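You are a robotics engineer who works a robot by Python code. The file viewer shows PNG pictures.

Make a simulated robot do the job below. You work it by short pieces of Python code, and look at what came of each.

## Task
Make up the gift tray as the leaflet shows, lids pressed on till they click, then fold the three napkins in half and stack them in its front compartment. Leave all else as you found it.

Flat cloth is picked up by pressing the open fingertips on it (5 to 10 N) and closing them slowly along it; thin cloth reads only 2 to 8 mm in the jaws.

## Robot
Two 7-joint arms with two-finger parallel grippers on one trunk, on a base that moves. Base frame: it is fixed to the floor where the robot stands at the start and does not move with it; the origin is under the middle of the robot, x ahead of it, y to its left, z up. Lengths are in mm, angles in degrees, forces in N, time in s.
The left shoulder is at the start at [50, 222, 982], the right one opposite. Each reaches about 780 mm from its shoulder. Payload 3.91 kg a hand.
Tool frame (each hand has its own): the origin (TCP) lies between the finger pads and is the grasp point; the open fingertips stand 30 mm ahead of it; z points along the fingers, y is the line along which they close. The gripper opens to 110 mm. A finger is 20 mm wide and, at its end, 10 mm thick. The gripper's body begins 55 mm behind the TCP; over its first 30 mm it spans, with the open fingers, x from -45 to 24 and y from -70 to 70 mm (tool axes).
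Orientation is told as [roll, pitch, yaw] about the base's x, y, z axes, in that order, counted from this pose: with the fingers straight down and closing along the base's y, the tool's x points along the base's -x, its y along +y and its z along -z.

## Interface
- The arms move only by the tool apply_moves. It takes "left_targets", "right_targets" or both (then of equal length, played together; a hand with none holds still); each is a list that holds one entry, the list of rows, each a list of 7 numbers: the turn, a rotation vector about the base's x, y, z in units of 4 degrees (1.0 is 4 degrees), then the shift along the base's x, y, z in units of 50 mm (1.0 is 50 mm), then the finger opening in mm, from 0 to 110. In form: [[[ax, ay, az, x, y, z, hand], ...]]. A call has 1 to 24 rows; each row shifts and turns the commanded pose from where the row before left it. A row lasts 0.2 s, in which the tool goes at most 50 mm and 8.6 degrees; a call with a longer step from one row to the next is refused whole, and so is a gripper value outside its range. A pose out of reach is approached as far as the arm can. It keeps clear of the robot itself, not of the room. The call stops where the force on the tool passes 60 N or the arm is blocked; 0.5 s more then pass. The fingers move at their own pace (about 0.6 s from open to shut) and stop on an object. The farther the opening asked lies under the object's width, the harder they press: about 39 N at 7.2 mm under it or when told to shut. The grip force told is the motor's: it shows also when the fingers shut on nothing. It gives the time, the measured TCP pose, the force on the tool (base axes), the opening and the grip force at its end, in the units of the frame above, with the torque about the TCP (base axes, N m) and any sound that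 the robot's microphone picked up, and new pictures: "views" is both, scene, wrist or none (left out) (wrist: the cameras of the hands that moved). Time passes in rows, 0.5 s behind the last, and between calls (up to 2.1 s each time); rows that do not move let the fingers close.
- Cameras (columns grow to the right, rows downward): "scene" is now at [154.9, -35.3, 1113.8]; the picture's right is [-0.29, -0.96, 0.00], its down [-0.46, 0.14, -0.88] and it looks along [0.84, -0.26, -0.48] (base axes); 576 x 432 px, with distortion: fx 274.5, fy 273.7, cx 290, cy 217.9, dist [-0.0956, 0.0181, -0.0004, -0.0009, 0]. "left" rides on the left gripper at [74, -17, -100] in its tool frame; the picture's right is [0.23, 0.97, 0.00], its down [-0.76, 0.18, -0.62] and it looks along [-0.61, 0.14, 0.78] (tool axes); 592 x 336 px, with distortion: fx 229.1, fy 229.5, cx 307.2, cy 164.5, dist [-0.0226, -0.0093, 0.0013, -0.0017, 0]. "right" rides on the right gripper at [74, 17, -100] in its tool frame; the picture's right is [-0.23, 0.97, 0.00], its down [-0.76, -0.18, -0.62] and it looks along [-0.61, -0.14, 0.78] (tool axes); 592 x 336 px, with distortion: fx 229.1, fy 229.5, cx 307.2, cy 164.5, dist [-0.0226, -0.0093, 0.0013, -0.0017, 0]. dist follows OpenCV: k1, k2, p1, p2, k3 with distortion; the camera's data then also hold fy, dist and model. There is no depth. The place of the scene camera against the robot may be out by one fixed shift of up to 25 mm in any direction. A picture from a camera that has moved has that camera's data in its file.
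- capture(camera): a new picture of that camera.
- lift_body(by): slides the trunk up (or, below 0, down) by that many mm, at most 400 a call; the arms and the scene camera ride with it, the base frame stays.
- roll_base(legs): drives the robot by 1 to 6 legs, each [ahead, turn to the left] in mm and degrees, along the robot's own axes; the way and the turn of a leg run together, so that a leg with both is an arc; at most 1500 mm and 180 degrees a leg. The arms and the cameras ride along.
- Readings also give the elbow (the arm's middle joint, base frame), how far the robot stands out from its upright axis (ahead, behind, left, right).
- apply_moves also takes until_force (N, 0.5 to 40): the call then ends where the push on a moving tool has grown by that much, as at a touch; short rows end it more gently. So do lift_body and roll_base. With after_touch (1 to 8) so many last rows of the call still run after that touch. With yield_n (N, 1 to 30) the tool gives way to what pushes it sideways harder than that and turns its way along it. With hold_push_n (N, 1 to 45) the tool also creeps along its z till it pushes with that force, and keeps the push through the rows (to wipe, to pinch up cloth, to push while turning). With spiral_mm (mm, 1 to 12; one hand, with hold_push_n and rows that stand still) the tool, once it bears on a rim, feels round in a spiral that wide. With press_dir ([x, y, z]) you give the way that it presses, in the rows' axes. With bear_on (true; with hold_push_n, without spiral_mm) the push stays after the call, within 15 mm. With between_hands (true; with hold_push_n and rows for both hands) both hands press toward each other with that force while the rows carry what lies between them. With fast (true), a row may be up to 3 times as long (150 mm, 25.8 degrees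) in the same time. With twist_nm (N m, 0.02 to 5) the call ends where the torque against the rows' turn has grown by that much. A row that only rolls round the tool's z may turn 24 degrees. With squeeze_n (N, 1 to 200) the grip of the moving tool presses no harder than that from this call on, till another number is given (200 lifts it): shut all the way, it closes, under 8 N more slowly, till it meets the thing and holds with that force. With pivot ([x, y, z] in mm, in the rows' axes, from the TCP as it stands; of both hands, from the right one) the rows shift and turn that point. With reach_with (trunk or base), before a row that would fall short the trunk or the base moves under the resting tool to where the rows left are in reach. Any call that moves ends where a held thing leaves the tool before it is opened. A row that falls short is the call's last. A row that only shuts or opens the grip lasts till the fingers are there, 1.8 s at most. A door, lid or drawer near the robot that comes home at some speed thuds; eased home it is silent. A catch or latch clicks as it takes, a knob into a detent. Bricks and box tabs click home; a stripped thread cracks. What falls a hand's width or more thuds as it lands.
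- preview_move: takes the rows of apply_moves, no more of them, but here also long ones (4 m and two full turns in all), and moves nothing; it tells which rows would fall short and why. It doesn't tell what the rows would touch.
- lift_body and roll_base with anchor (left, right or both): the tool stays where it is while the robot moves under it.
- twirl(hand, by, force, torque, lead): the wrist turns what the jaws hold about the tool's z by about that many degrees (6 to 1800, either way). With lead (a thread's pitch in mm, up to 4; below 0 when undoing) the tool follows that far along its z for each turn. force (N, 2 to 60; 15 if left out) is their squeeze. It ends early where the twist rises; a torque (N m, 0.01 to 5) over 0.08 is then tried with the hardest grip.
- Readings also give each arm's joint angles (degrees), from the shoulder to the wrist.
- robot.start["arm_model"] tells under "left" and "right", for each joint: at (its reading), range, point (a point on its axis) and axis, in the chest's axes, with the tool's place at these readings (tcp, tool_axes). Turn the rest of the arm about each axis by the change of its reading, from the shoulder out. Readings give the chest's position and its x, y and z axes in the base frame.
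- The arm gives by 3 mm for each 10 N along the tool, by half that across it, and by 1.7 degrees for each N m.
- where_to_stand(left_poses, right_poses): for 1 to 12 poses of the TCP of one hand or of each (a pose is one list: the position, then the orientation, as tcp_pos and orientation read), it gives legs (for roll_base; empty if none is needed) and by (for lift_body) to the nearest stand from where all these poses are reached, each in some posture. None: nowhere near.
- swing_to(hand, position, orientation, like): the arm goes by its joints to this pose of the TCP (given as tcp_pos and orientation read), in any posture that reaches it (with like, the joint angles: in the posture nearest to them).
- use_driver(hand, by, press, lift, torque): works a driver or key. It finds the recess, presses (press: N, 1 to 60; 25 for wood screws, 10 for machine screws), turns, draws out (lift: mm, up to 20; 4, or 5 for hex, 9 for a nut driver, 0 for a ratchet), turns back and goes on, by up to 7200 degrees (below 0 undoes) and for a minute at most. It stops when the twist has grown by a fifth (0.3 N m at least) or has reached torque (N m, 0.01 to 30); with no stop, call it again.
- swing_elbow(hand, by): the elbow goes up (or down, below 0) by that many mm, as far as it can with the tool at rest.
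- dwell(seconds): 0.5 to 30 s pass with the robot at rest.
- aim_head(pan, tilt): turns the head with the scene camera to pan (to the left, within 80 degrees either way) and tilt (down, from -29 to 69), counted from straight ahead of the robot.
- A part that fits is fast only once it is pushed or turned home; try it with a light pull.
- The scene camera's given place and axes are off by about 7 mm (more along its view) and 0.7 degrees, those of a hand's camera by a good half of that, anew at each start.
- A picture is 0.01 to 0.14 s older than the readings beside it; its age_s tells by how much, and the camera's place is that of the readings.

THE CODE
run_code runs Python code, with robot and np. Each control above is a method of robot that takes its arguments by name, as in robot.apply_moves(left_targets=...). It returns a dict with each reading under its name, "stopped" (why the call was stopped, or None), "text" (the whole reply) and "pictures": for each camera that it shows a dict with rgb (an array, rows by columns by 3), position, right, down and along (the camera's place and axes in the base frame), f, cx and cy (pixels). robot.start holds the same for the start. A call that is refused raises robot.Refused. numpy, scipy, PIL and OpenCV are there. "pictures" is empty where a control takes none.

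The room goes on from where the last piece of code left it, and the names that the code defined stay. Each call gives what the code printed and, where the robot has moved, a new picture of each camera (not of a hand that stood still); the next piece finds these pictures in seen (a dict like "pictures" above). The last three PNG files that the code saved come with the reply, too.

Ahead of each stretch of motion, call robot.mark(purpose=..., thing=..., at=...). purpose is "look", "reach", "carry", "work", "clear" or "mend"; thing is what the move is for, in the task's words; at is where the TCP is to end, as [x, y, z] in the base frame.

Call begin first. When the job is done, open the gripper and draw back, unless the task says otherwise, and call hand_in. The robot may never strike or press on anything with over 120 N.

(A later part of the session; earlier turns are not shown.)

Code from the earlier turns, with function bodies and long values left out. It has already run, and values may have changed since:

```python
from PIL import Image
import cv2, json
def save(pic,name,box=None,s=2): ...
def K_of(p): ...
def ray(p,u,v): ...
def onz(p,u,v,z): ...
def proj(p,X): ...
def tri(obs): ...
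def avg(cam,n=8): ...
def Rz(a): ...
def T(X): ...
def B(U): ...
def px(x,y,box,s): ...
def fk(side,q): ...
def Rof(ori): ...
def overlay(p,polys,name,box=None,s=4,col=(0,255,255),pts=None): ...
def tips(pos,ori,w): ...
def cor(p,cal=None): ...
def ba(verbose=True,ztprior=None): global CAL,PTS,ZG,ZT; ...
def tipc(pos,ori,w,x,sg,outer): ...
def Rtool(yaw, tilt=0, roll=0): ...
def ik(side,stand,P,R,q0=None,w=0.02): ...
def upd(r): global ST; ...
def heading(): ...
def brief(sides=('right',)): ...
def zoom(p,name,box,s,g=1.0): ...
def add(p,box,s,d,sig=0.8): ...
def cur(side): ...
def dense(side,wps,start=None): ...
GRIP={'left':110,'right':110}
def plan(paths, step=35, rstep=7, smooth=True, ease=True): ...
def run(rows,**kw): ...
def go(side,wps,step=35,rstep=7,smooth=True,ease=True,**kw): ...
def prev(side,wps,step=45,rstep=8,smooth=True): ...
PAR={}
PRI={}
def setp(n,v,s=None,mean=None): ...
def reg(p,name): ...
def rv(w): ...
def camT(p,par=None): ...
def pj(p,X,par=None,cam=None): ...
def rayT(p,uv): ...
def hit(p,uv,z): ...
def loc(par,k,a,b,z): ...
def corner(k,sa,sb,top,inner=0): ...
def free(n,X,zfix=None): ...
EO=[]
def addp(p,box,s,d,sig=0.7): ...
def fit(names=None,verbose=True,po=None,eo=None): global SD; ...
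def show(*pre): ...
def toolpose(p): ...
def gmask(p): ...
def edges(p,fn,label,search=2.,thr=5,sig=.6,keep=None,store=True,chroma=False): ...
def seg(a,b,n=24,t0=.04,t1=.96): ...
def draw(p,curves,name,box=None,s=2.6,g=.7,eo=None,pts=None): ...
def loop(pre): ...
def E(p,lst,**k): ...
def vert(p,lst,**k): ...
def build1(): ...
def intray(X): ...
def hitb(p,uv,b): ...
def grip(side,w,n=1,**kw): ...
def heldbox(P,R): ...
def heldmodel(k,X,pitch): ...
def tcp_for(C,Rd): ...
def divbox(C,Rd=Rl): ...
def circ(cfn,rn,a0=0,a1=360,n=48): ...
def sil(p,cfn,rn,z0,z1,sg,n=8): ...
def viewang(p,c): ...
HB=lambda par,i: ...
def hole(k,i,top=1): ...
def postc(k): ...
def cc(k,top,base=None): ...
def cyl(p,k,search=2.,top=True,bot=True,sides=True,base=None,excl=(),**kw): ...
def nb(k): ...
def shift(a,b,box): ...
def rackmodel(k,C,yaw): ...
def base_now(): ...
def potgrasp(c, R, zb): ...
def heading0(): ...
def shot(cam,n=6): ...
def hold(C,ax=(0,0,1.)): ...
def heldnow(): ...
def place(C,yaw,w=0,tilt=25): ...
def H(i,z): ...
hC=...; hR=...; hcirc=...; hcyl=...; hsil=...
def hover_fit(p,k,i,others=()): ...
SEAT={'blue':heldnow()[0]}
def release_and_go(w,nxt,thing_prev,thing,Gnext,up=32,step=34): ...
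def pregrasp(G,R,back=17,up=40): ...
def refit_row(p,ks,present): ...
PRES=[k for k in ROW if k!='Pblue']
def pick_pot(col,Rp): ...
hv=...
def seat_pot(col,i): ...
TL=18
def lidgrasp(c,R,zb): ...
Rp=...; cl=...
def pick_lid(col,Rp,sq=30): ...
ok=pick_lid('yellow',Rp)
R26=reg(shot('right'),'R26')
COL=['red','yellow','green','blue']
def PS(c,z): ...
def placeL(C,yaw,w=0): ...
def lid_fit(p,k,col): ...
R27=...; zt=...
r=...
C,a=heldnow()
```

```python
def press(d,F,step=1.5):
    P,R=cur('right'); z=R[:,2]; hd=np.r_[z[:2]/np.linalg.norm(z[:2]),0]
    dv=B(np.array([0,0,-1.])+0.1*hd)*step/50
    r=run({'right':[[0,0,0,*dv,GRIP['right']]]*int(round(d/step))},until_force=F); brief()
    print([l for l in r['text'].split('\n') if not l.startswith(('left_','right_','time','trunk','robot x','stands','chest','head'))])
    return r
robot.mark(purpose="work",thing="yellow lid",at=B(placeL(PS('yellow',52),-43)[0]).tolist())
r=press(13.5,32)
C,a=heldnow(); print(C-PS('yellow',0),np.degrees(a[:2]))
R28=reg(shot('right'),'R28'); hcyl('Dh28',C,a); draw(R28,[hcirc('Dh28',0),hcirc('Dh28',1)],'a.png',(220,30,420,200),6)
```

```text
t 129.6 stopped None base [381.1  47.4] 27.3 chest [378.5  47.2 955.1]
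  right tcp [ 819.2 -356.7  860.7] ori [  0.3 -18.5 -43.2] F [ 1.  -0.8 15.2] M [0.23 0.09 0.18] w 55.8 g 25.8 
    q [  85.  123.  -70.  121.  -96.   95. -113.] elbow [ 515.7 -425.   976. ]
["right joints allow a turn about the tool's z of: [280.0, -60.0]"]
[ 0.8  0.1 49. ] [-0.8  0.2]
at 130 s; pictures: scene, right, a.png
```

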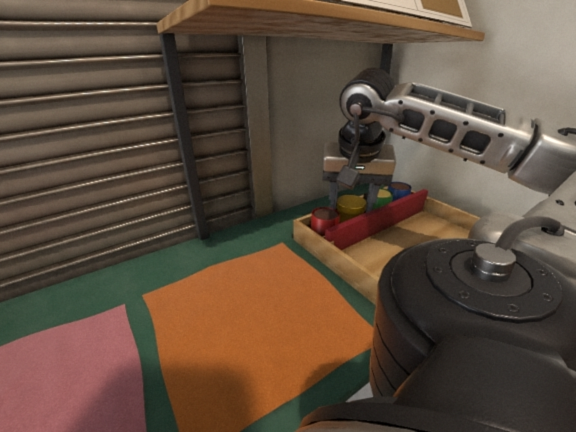

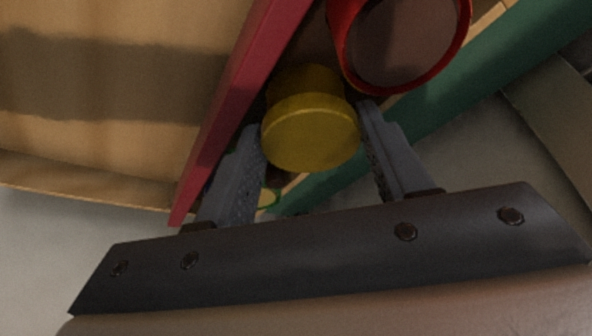

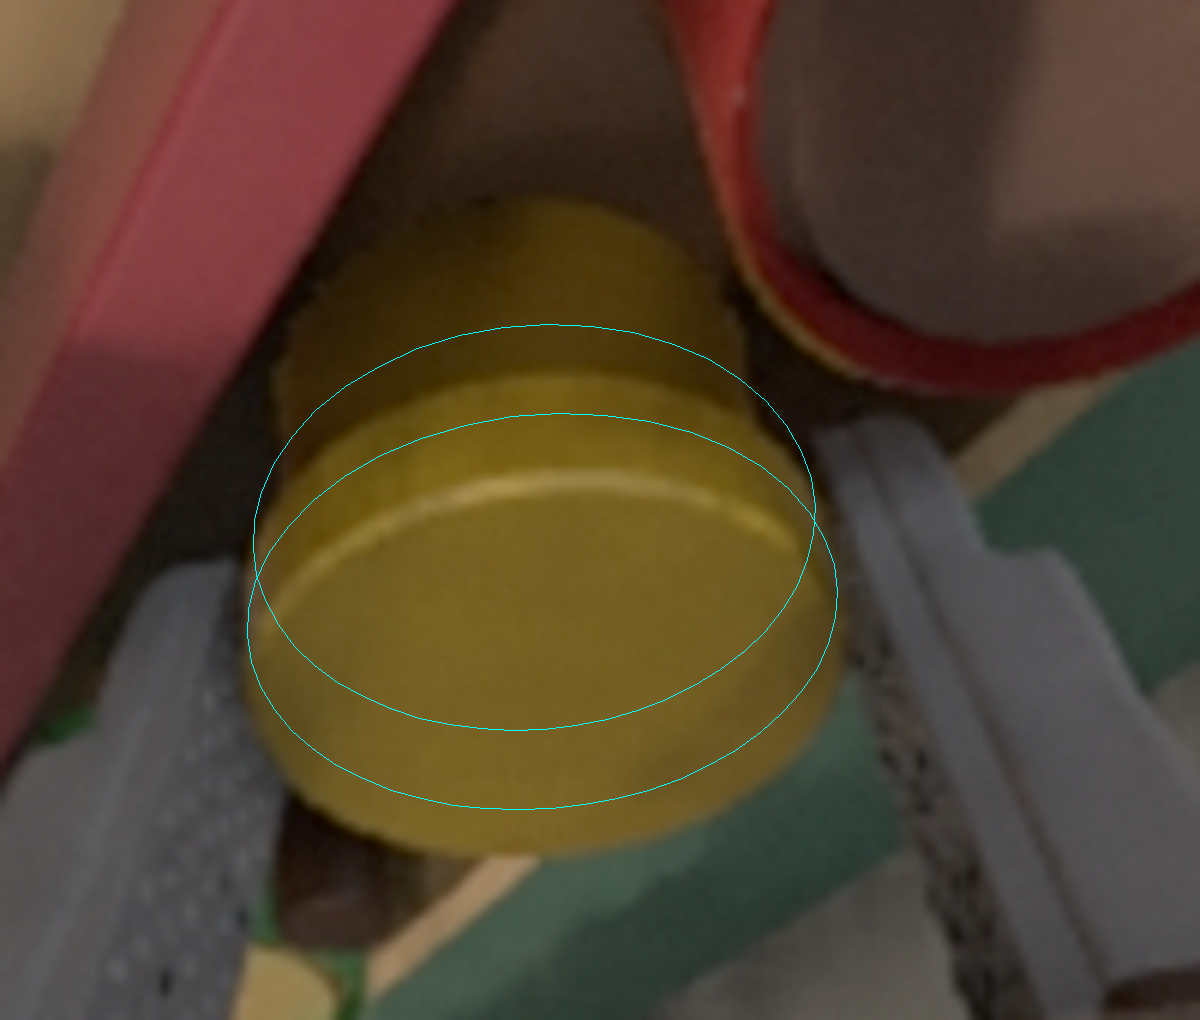

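```python
def to_press(col,unload=0):
    P,R=cur('right')
    robot.mark(purpose="work",thing=col+" lid",at=B(PS(col,64+30)).tolist())
    if unload: run({'right':[[0,0,0,0,0,unload/50,GRIP['right']]]})
    grip('right',61); P,R=cur('right')
    tipz=(P+30*R[:,2])[2]-zt; Rv=Rtool(-43,0)
    def at(tz,tilt,w): Rr=Rtool(-43,tilt); return (PS(col,tz)-30*Rr[:,2],Rr,w)
    wp=[(P+[0,0,74.5-tipz],R,61),at(73.5,9,40),at(71.5,0,22)]
    t=prev('right',wp)['text']
    if t!='every row is in reach': print(t); return False
    r=go('right',wp,step=10,rstep=4.5,smooth=False,ease=False); brief()
    return not r['stopped']
def pushdown(d,F,step=1.5,**kw):
    r=run({'right':[[0,0,0,0,0,-step/50,GRIP['right']]]*int(round(d/step))},until_force=F,**kw); brief()
    print([l for l in r['text'].split('\n') if not l.startswith(('left_','right','time','trunk','robot x','stands','chest','head'))])
    P,R=cur('right'); print('tips over table',round((P+30*R[:,2])[2]-zt,2)); return r
if to_press('yellow',4):
    R29=reg(shot('right'),'R29')
    hcyl('Dh29',PS('yellow',56),[0,0,1]); draw(R29,[hcirc('Dh29',0),hcirc('Dh29',1)],'a.png',(220,30,420,200),6)
```

```text
t 132.7 stopped None base [381.1  47.4] 27.3 chest [379.   46.6 955. ]
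  right tcp [ 825.6 -363.   879.4] ori [  0.1   0.2 -42.7] F [-1.6 -0.9  2.3] M [ 0.03 -0.07 -0.04] w 55.1 g 26.3 
    q [  74.  117.  -60.  102.  -79.  104. -121.] elbow [ 552.4 -421.8  998. ]
at 133 s; pictures: scene, right, a.png
```

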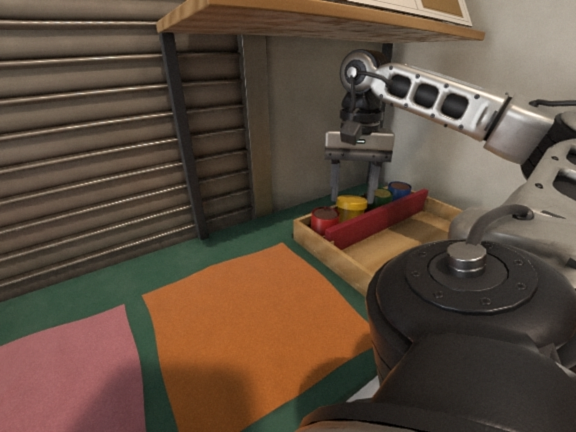

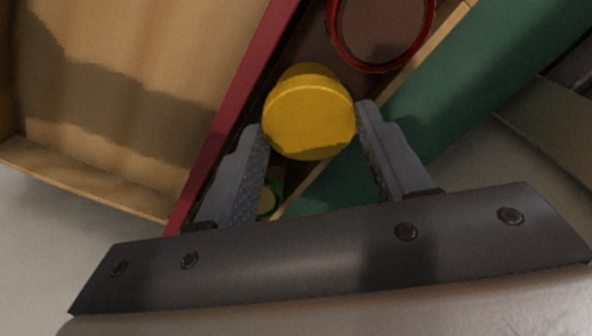

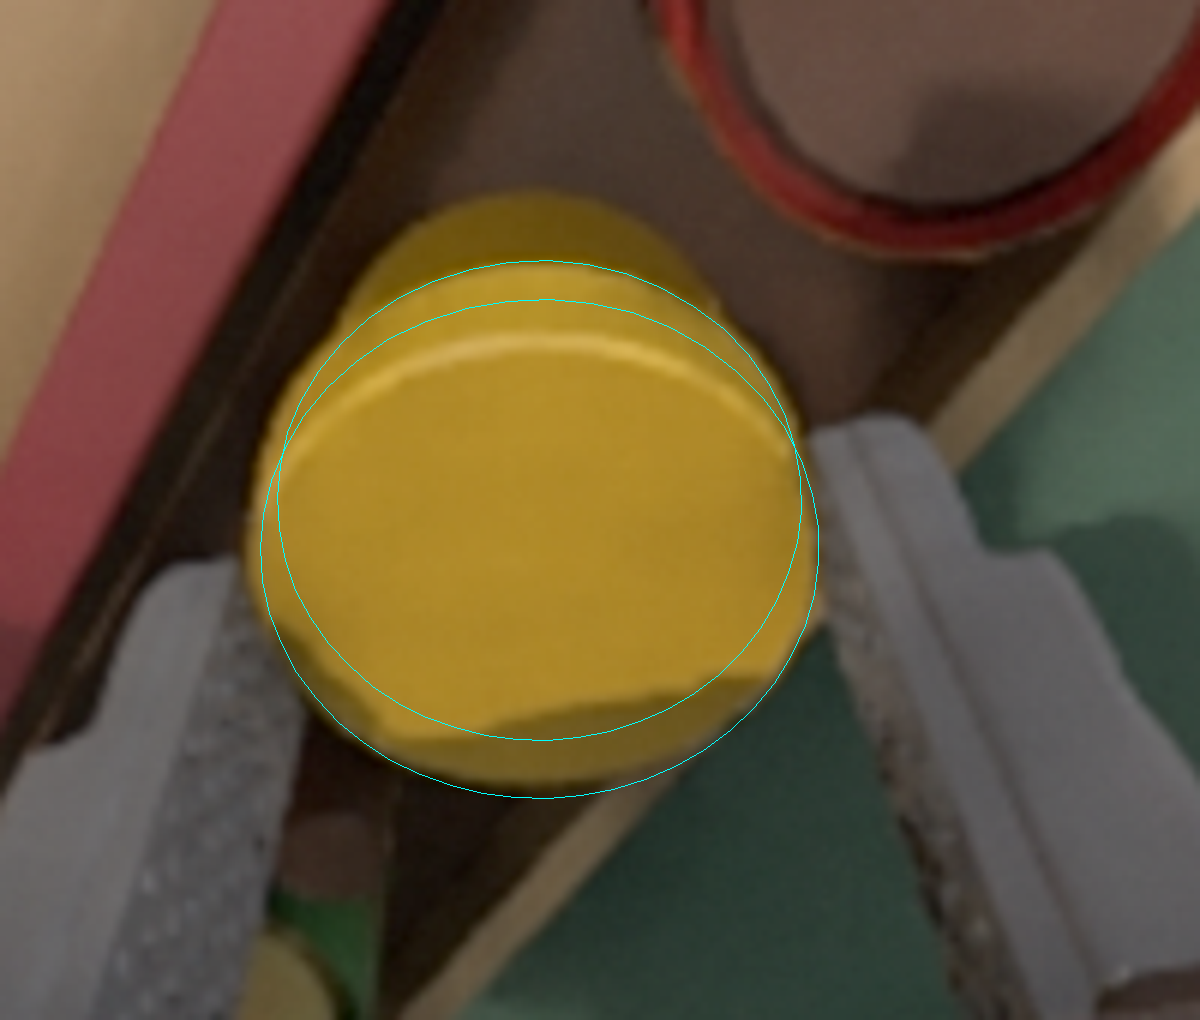

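```python
S29=reg(shot('scene'),'S29')
def free_lid(p,k,C,a,ps=None,sc=5,sa=12,srs=(4,3,2,1.5),near=True):
    hcyl(k,C,a,sc=sc,sa=sa); names=[k+n for n in 'uvzab']; va=viewang(p,np.array(C)); eo=[]
    for sr in srs:
        eo=[edges(p,hcirc(k,0,va-70,va+70,20),k+'bot',search=sr,thr=1.5,store=False),edges(p,hcirc(k,1,va+110,va+250,18),k+'top',search=sr,thr=1.5,store=False)]
        if ps is not None:
            vs=viewang(ps,np.array(C)); eo.append(edges(ps,hcirc(k,1,vs+100,vs+260,14),k+'top',search=min(sr,1.5),thr=2,store=False))
        eo=[e for e in eo if e is not None]; fit(names,False,[],eo)
    return eo
a0=rv(np.array([0,0,-43]))@np.array([np.sin(np.radians(14)),0,np.cos(np.radians(14))])
eo=free_lid(R29,'Dh29',PS('yellow',61)+[-1,1,0],a0,S29)
show('Dh29*'); print(hC(PAR,'Dh29')-PS('yellow',0))
draw(R29,[hcirc('Dh29',0),hcirc('Dh29',1)],'a.png',(220,30,420,200),6,eo=eo)
draw(S29,[hcirc('Dh29',0),hcirc('Dh29',1),hcirc('Psyellow',1)],'b.png',(310,175,400,240),14,eo=eo); zoom(S29,'c.png',(310,175,400,240),14,.7)
```

```text
Dh29u=823.28(0.31)  Dh29v=-360.34(0.37)  Dh29z=838.45(0.82)  Dh29a=7.34(1.20)  Dh29b=-7.62(1.09)
[-2.2  2.1 60.3]
at 133 s; pictures: a.png, b.png, c.png
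```

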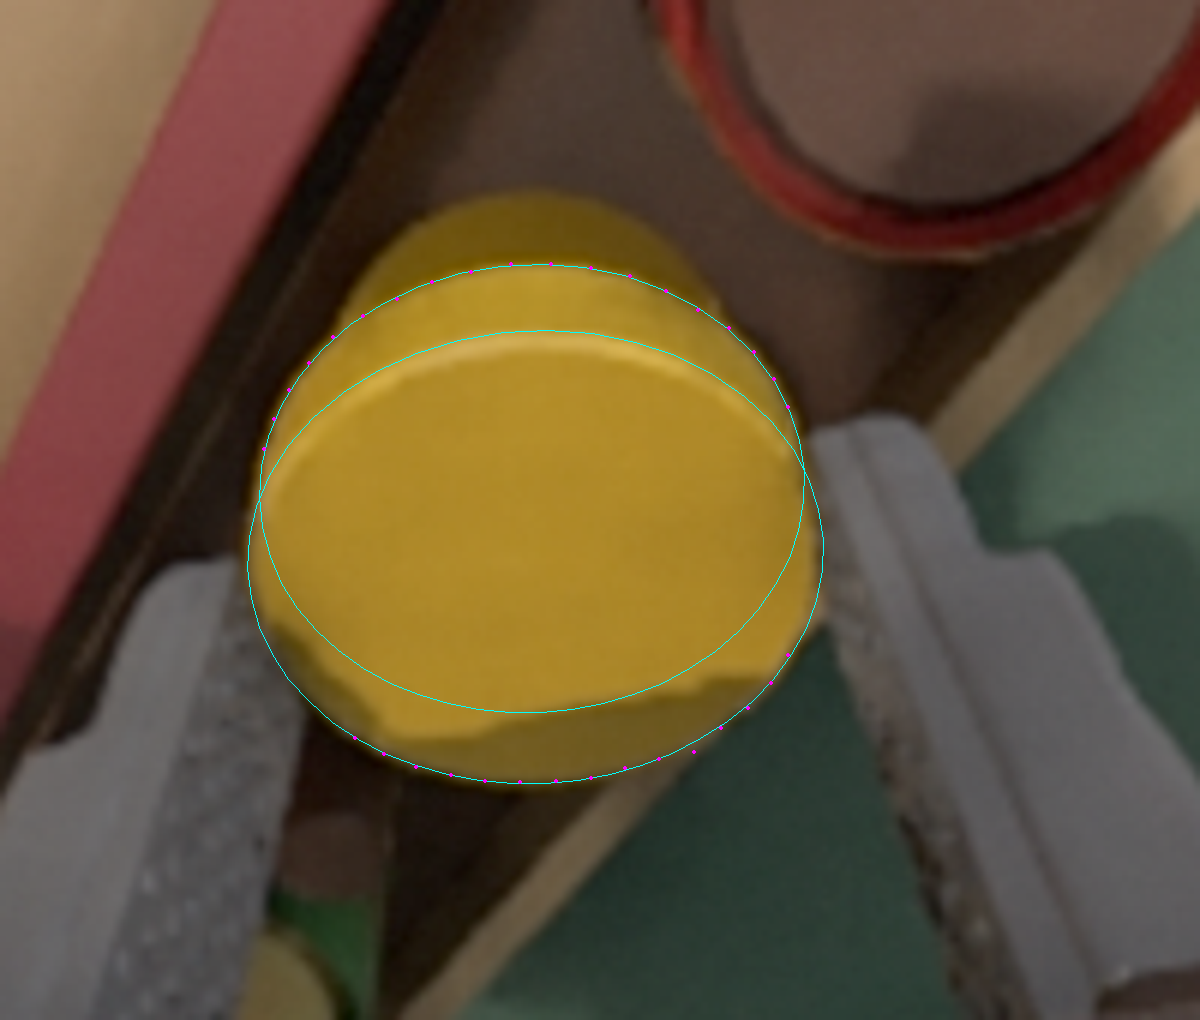

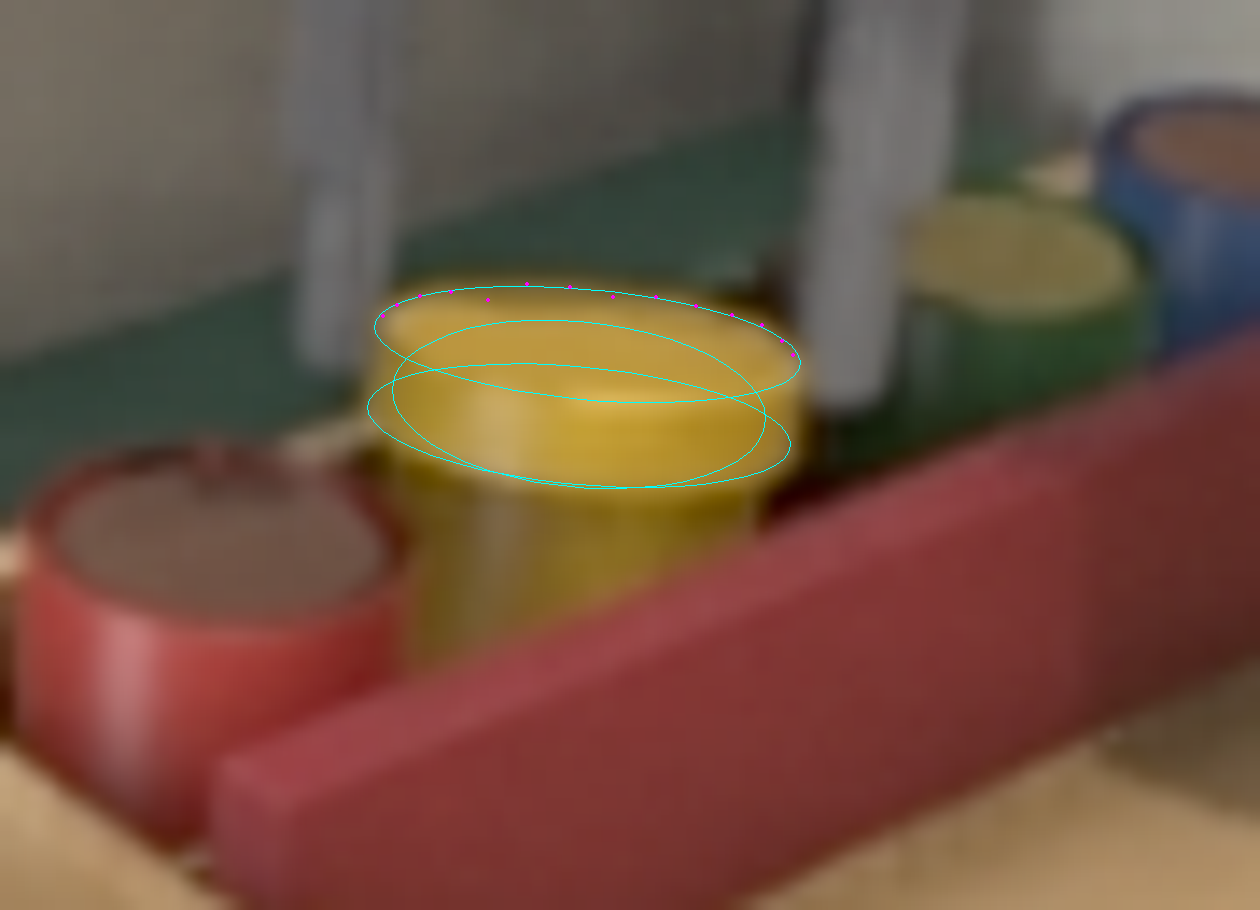

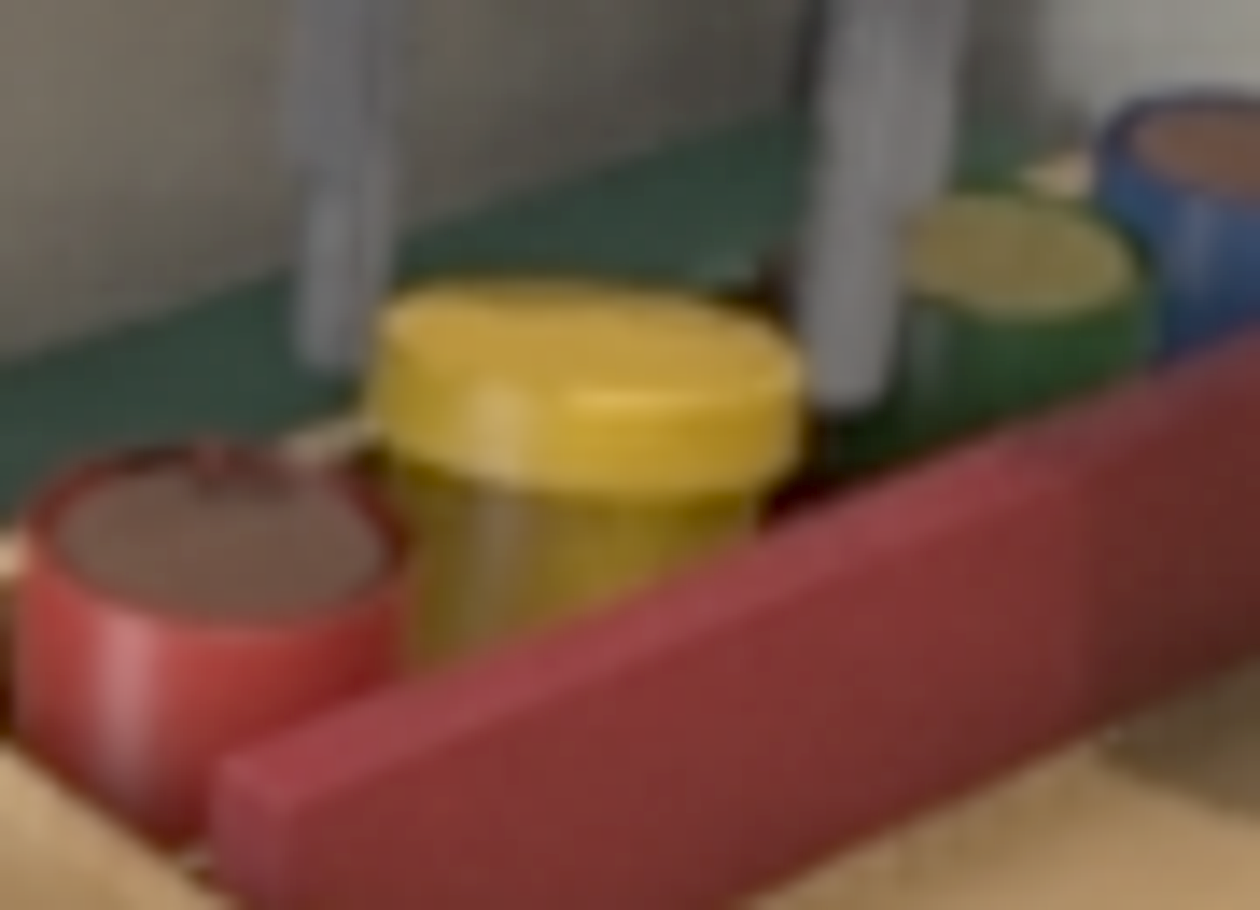

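```python
hold(hC(PAR,'Dh29'),hR(PAR,'Dh29')[:,2])
w=place(PS('yellow',56.5),-43,0,10.5); print(w[0],np.degrees(np.arccos(-w[1][2,2])))
robot.mark(purpose="mend",thing="yellow lid",at=B(w[0]).tolist())
r=go('right',[w],step=2,rstep=2.7,ease=False,until_force=8); brief()
def let_go_rise(tip=75):
    grip('right',61); P,R=cur('right'); tipz=(P+30*R[:,2])[2]-zt
    return go('right',[(P+[0,0,tip-tipz],R,61)],step=10,ease=False)
r=let_go_rise(); brief()
R30=reg(shot('right'),'R30');S30=reg(shot('scene'),'S30')
eo=free_lid(R30,'Dh30',PS('yellow',56),[0,0,1],S30,srs=(3,2,1.5)); show('Dh30*'); print(hC(PAR,'Dh30')-PS('yellow',0))
draw(R30,[hcirc('Dh30',0),hcirc('Dh30',1)],'a.png',(220,20,420,190),6,eo=eo); zoom(S30,'c.png',(310,175,400,240),14,.7)
```

```text
[ 822.6 -359.6  875.5] 10.378462012011381
t 133.9 stopped None base [381.1  47.4] 27.3 chest [379.   46.7 955. ]
  right tcp [ 822.4 -359.6  875.2] ori [ -0.6  -9.9 -43. ] F [ 0.1 -0.3  3.1] M [0.28 0.22 0.09] w 55.1 g 26.7 
    q [  72.  122.  -60.  112.  -85.   96. -117.] elbow [ 529.3 -421.7 1008. ]
t 135.3 stopped None base [381.1  47.4] 27.3 chest [379.2  46.6 954.9]
  right tcp [ 822.4 -359.8  882.5] ori [ -0.6  -9.9 -43. ] F [ 0.6 -1.5 -1.5] M [0.27 0.07 0.07] w 60.9 g 0.0 
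    q [  72.  121.  -58.  112.  -84.   97. -117.] elbow [ 531.2 -421.1 1008. ]
Dh30u=824.94(0.38)  Dh30v=-361.75(0.47)  Dh30z=834.75(0.78)  Dh30a=0.90(1.30)  Dh30b=-0.54(1.24)
[-0.6  0.7 56.6]
at 135 s; pictures: scene, right, a.png, c.png
```

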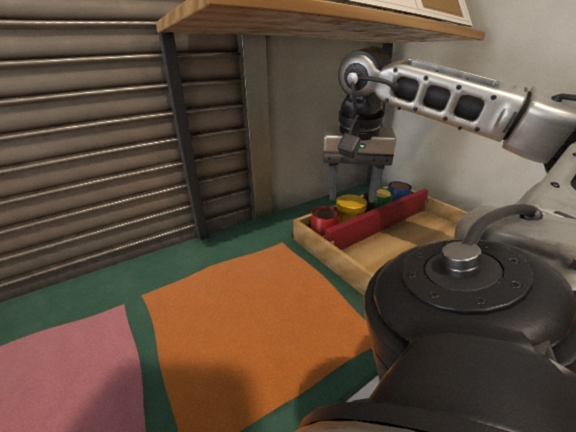

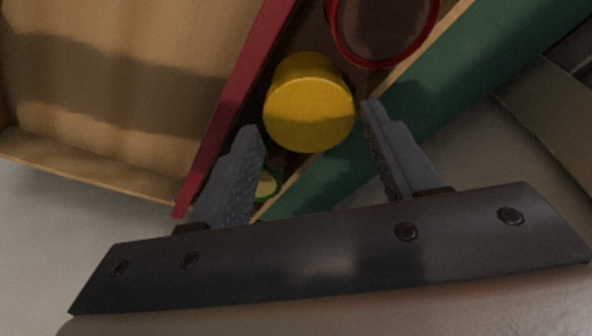

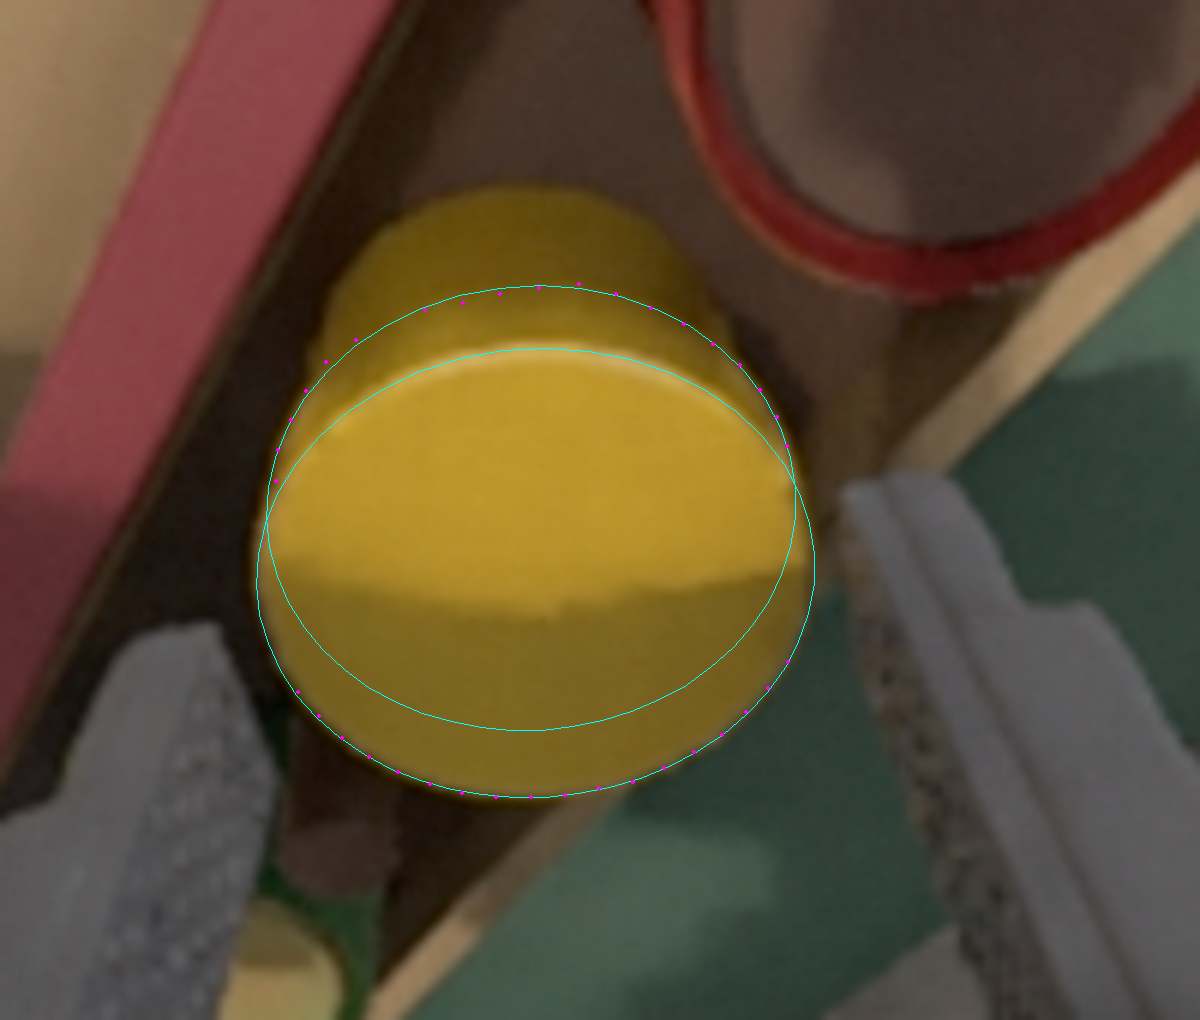

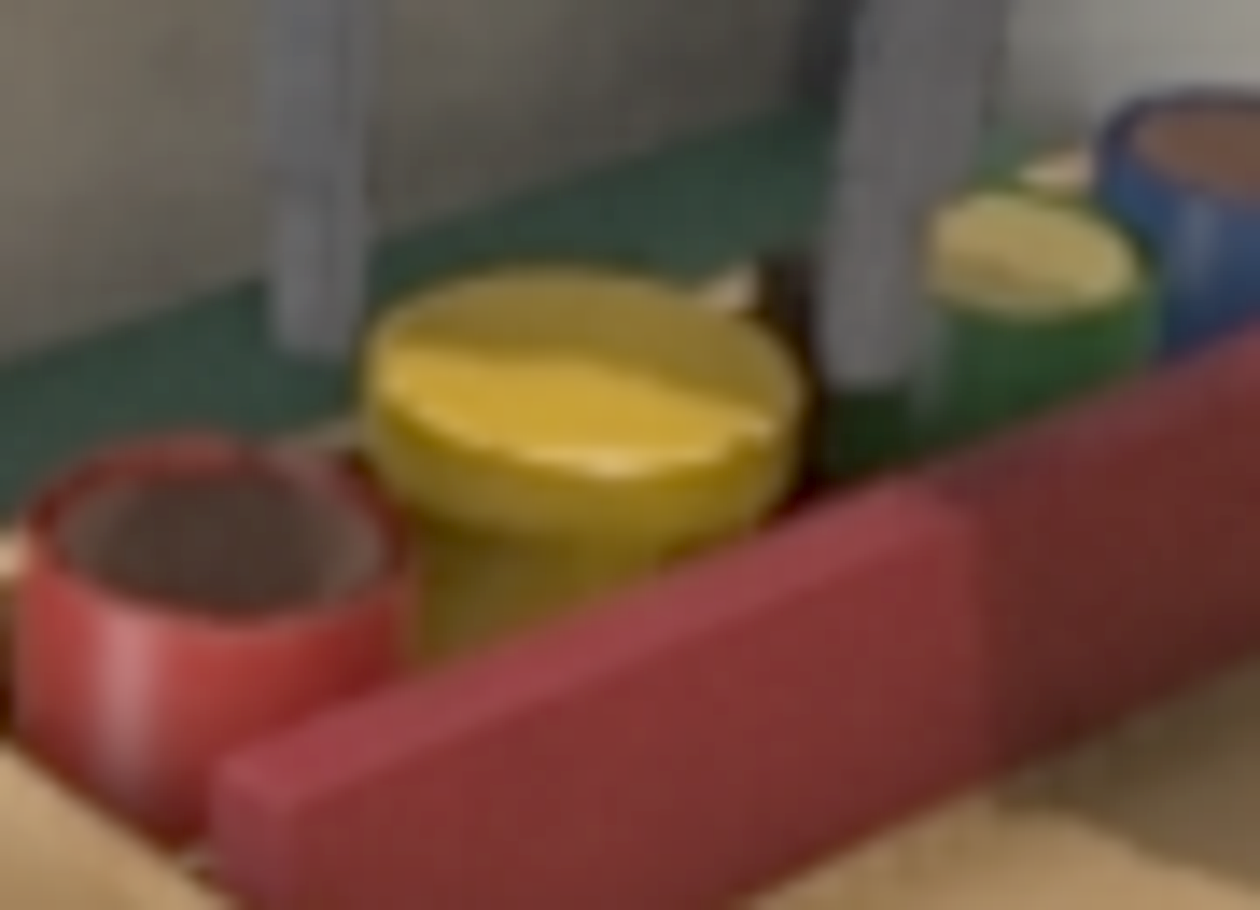

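```python
def press_lid(col,F=36):
    robot.mark(purpose="work",thing=col+" lid",at=B(PS(col,64+30)).tolist())
    Rr=Rtool(-43,0); wp=[(PS(col,72.5+30),Rr,20)]
    t=prev('right',wp)['text']
    if t!='every row is in reach': print(t); return None
    r=go('right',wp,step=10,rstep=5,ease=False)
    if r['stopped'] or ST['right_width']>26: brief(); return None
    return pushdown(24,F,2)
r=press_lid('yellow')
R31=reg(shot('right'),'R31');S31=reg(shot('scene'),'S31'); zoom(S31,'c.png',(310,175,400,240),14,.7)
```

```text
t 136.2 stopped None base [381.1  47.3] 27.3 chest [379.2  46.6 955.2]
  right tcp [ 826.  -362.9  880.6] ori [ -0.3  -0.1 -43. ] F [0.6 0.7 0.9] M [-0.06  0.29  0.09] w 33.0 g 0.0 
    q [  68.  118.  -57.  102.  -77.  101. -121.] elbow [ 549.6 -419.5 1011. ]
at 136 s; pictures: scene, right, c.png
```

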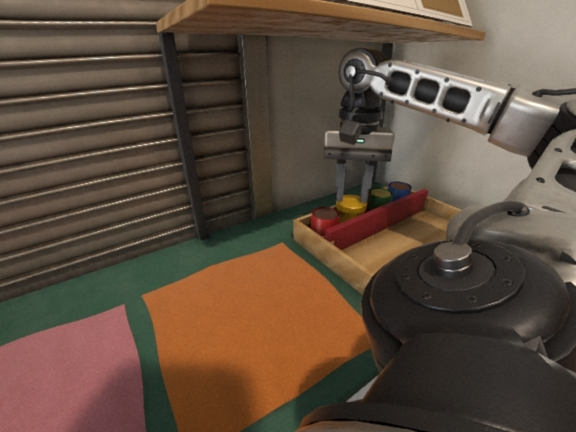

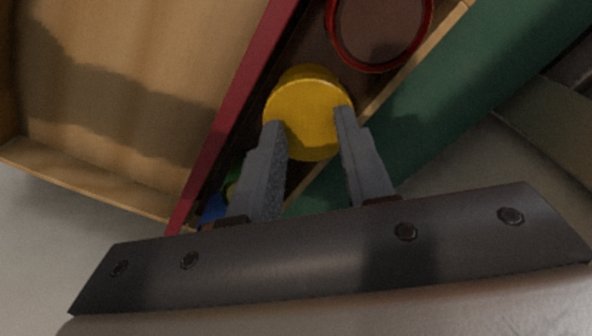

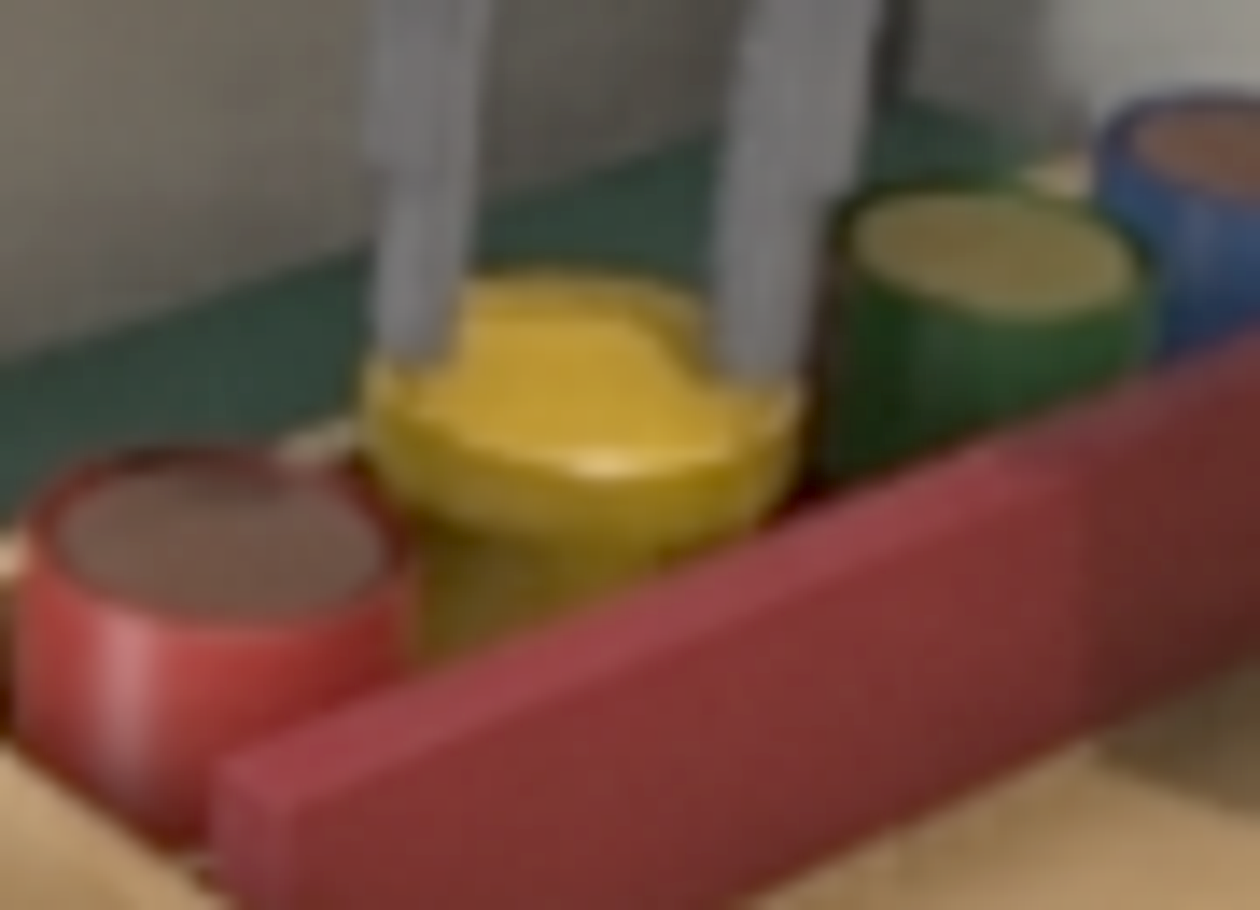

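```python
r=pushdown(24,36,2)
R31=reg(shot('right'),'R31');S31=reg(shot('scene'),'S31'); zoom(S31,'c.png',(310,175,400,240),14,.7)
```

```text
t 139.2 stopped stopped in row 12 (right hand): the force on the tool changed by as much as was asked; the commanded pose now lies on the row's line, as far along as the tool got base [381.1  47.4] 27.3 chest [379.   46.8 954.8]
  right tcp [ 826.3 -363.   877.4] ori [  0.2  -0.4 -43.2] F [-0.   0.7  4.7] M [ 0.12  0.12 -0.03] w 20.1 g 0.3 
    q [  68.  119.  -58.  103.  -77.  100. -121.] elbow [ 547.7 -420.1 1012. ]
  >> heard: snap
['heard: snap', "stopped in row 12 (right hand): the force on the tool changed by as much as was asked; the commanded pose now lies on the row's line, as far along as the tool got"]
tips over table 69.27
at 139 s; pictures: scene, right, c.png
```

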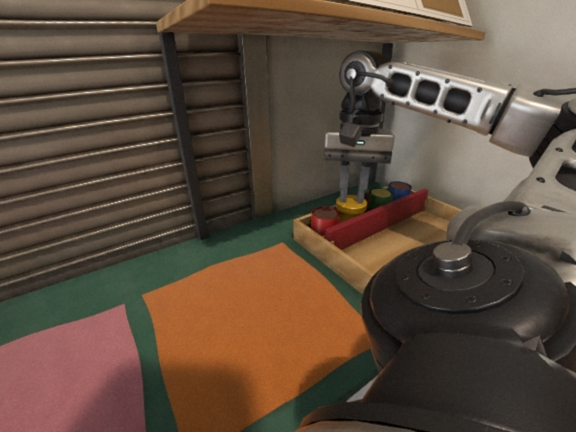

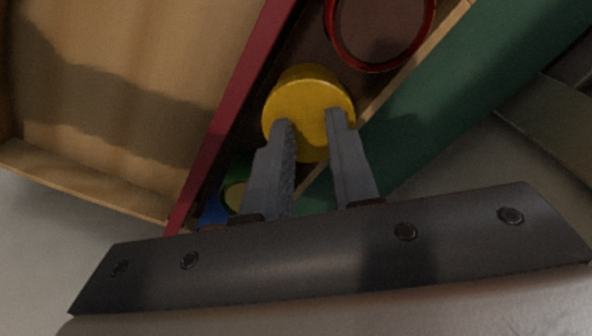

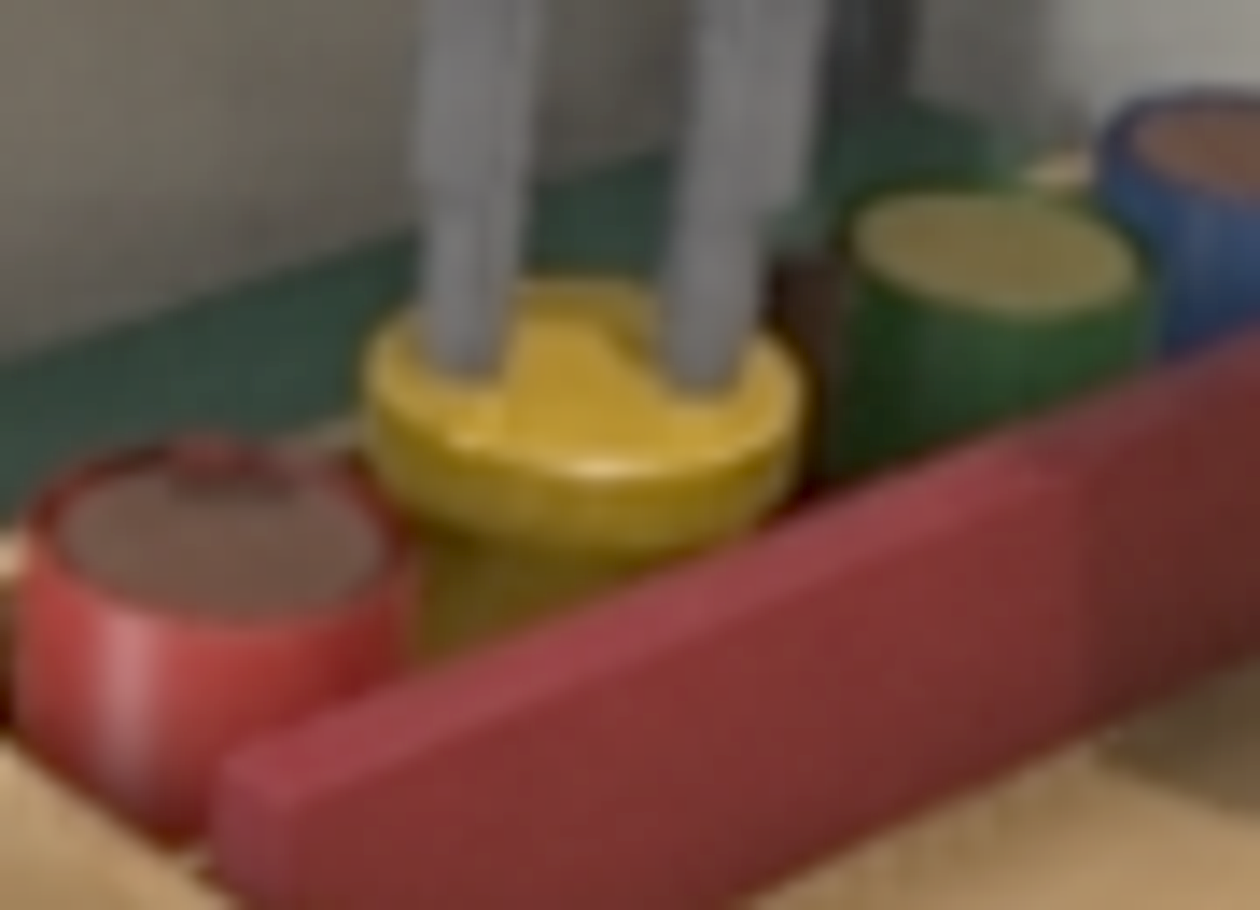

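```python
Rv=Rtool(-43,0)
robot.mark(purpose="work",thing="yellow lid",at=B(PS('yellow',60+30+5)).tolist())
r=go('right',[(PS('yellow',72+30),Rv,20)],step=10,ease=False)
r=grip('right',62,squeeze_n=200)
r=go('right',[(PS('yellow',60.5+30),Rv,62)],step=4,ease=False,until_force=6); brief()
if not r['stopped']:
    r=grip('right',0,squeeze_n=16); Ra=shot('right'); Sa=shot('scene')
    r=go('right',[(PS('yellow',65.5+30),Rv,0)],step=2.5,ease=False,until_force=8); brief()
    Rb=shot('right'); Sb=shot('scene')
    Image.fromarray(np.hstack([np.asarray(Image.fromarray((255*(p['rgb']/255.)**.6).astype(np.uint8)).crop((240,40,380,190)).resize((700,750),Image.BICUBIC)) for p in(Ra,Rb)])).save('a.png')
    Image.fromarray(np.hstack([np.asarray(Image.fromarray((255*(p['rgb']/255.)**.6).astype(np.uint8)).crop((320,180,385,240)).resize((715,660),Image.BICUBIC)) for p in(Sa,Sb)])).save('b.png')
```

```text
t 141.6 stopped None base [381.1  47.4] 27.3 chest [379.2  46.6 955.2]
  right tcp [ 825.4 -362.4  868.5] ori [ -0.1   0.1 -43. ] F [-0.3 -0.7  0. ] M [ 0.12 -0.05  0.12] w 61.5 g 0.1 
    q [  68.  119.  -60.  103.  -77.   98. -122.] elbow [ 546.5 -419.5 1012. ]
t 143.4 stopped None base [381.1  47.4] 27.3 chest [379.2  46.5 955.2]
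  right tcp [ 825.3 -362.8  874. ] ori [ -0.1   0.1 -43. ] F [ 0.5 -1.  -1.8] M [0.19 0.17 0.01] w 55.4 g 14.9 
    q [  68.  119.  -58.  103.  -77.   99. -122.] elbow [ 547.4 -419.2 1013. ]
at 143 s; pictures: scene, right, a.png, b.png
```

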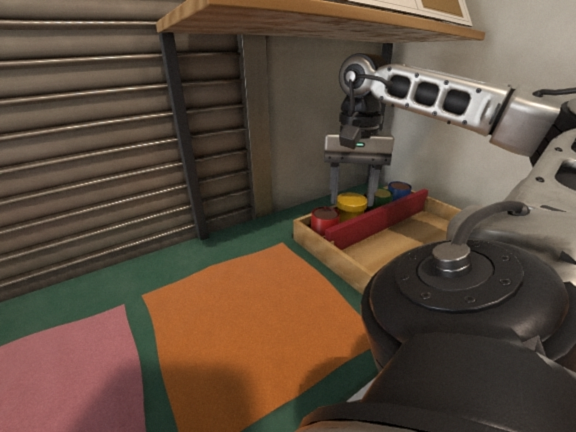

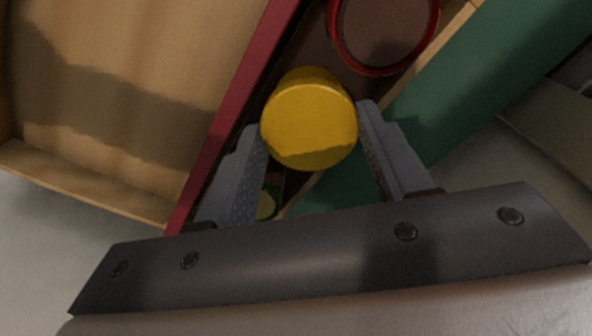

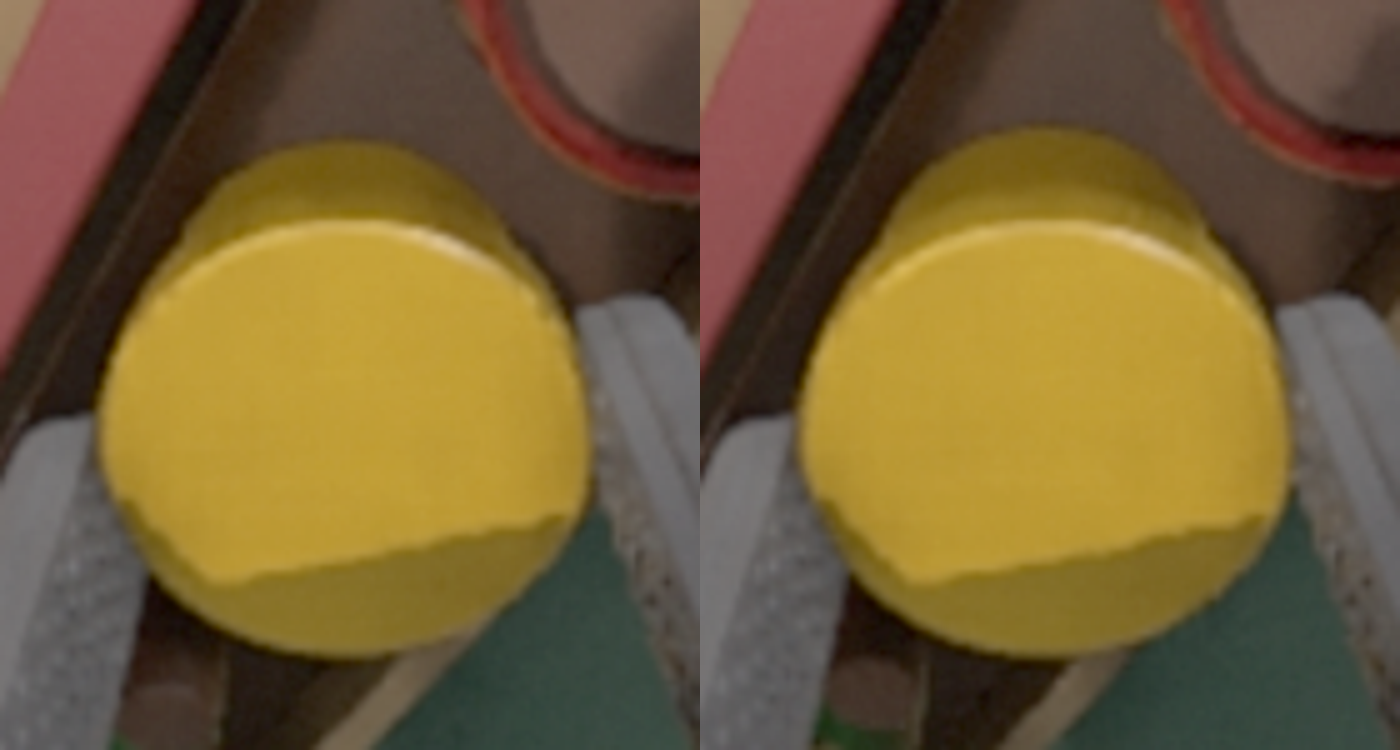

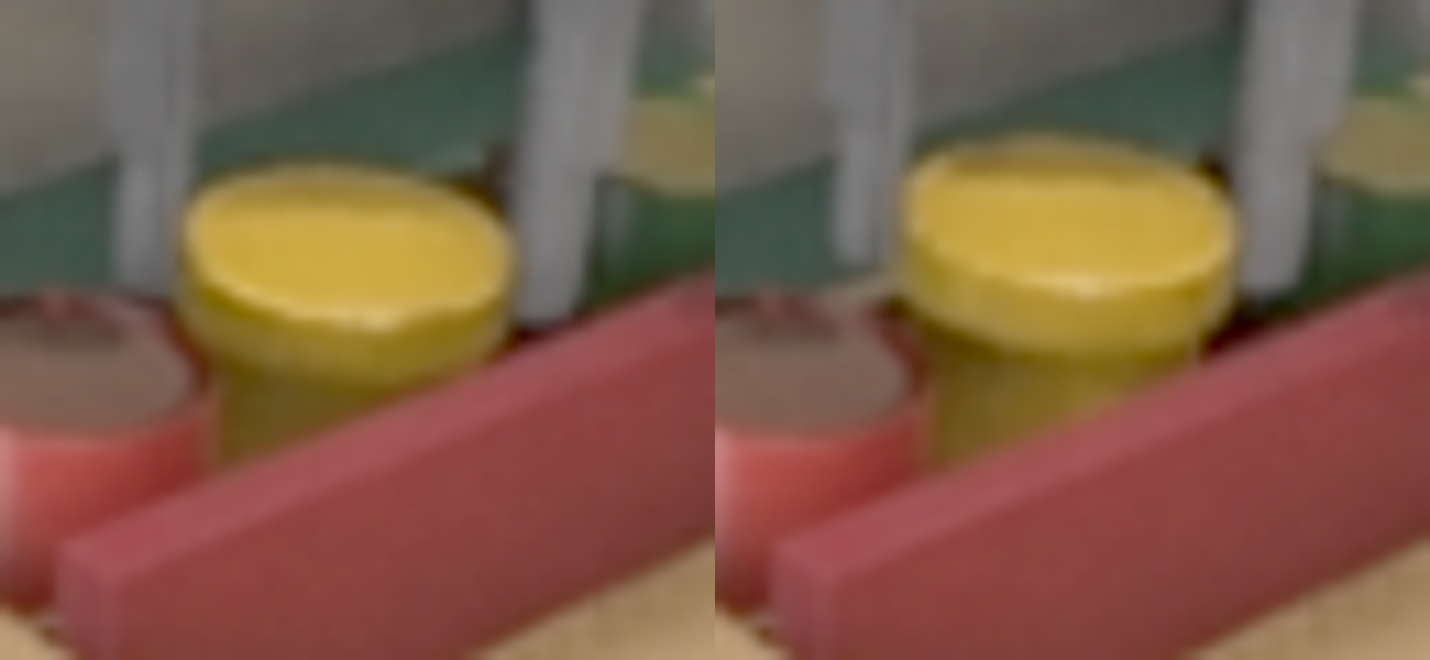

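```python
r=go('right',[(PS('yellow',71.5+30),Rv,0)],step=3,ease=False,until_force=8); brief()
Rb=shot('right'); Sb=shot('scene')
Image.fromarray(np.hstack([np.asarray(Image.fromarray((255*(p['rgb']/255.)**.6).astype(np.uint8)).crop((240,40,380,190)).resize((700,750),Image.BICUBIC)) for p in(Ra,Rb)])).save('a.png')
draw(Sb,[hcirc('Psyellow',1)],'c.png',(320,180,385,240),14,.6); zoom(Sb,'b.png',(320,180,385,240),14,.6)
```

```text
t 144.2 stopped None base [381.1  47.4] 27.3 chest [379.2  46.5 955.2]
  right tcp [ 826.1 -361.9  878.7] ori [ -0.1   0.1 -42.9] F [ 0.6 -1.3 -1.8] M [ 0.21  0.11 -0.04] w 55.4 g 15.1 
    q [  68.  118.  -57.  103.  -77.  100. -121.] elbow [ 548.7 -419.8 1013. ]
at 144 s; pictures: scene, right, a.png, c.png, b.png
```

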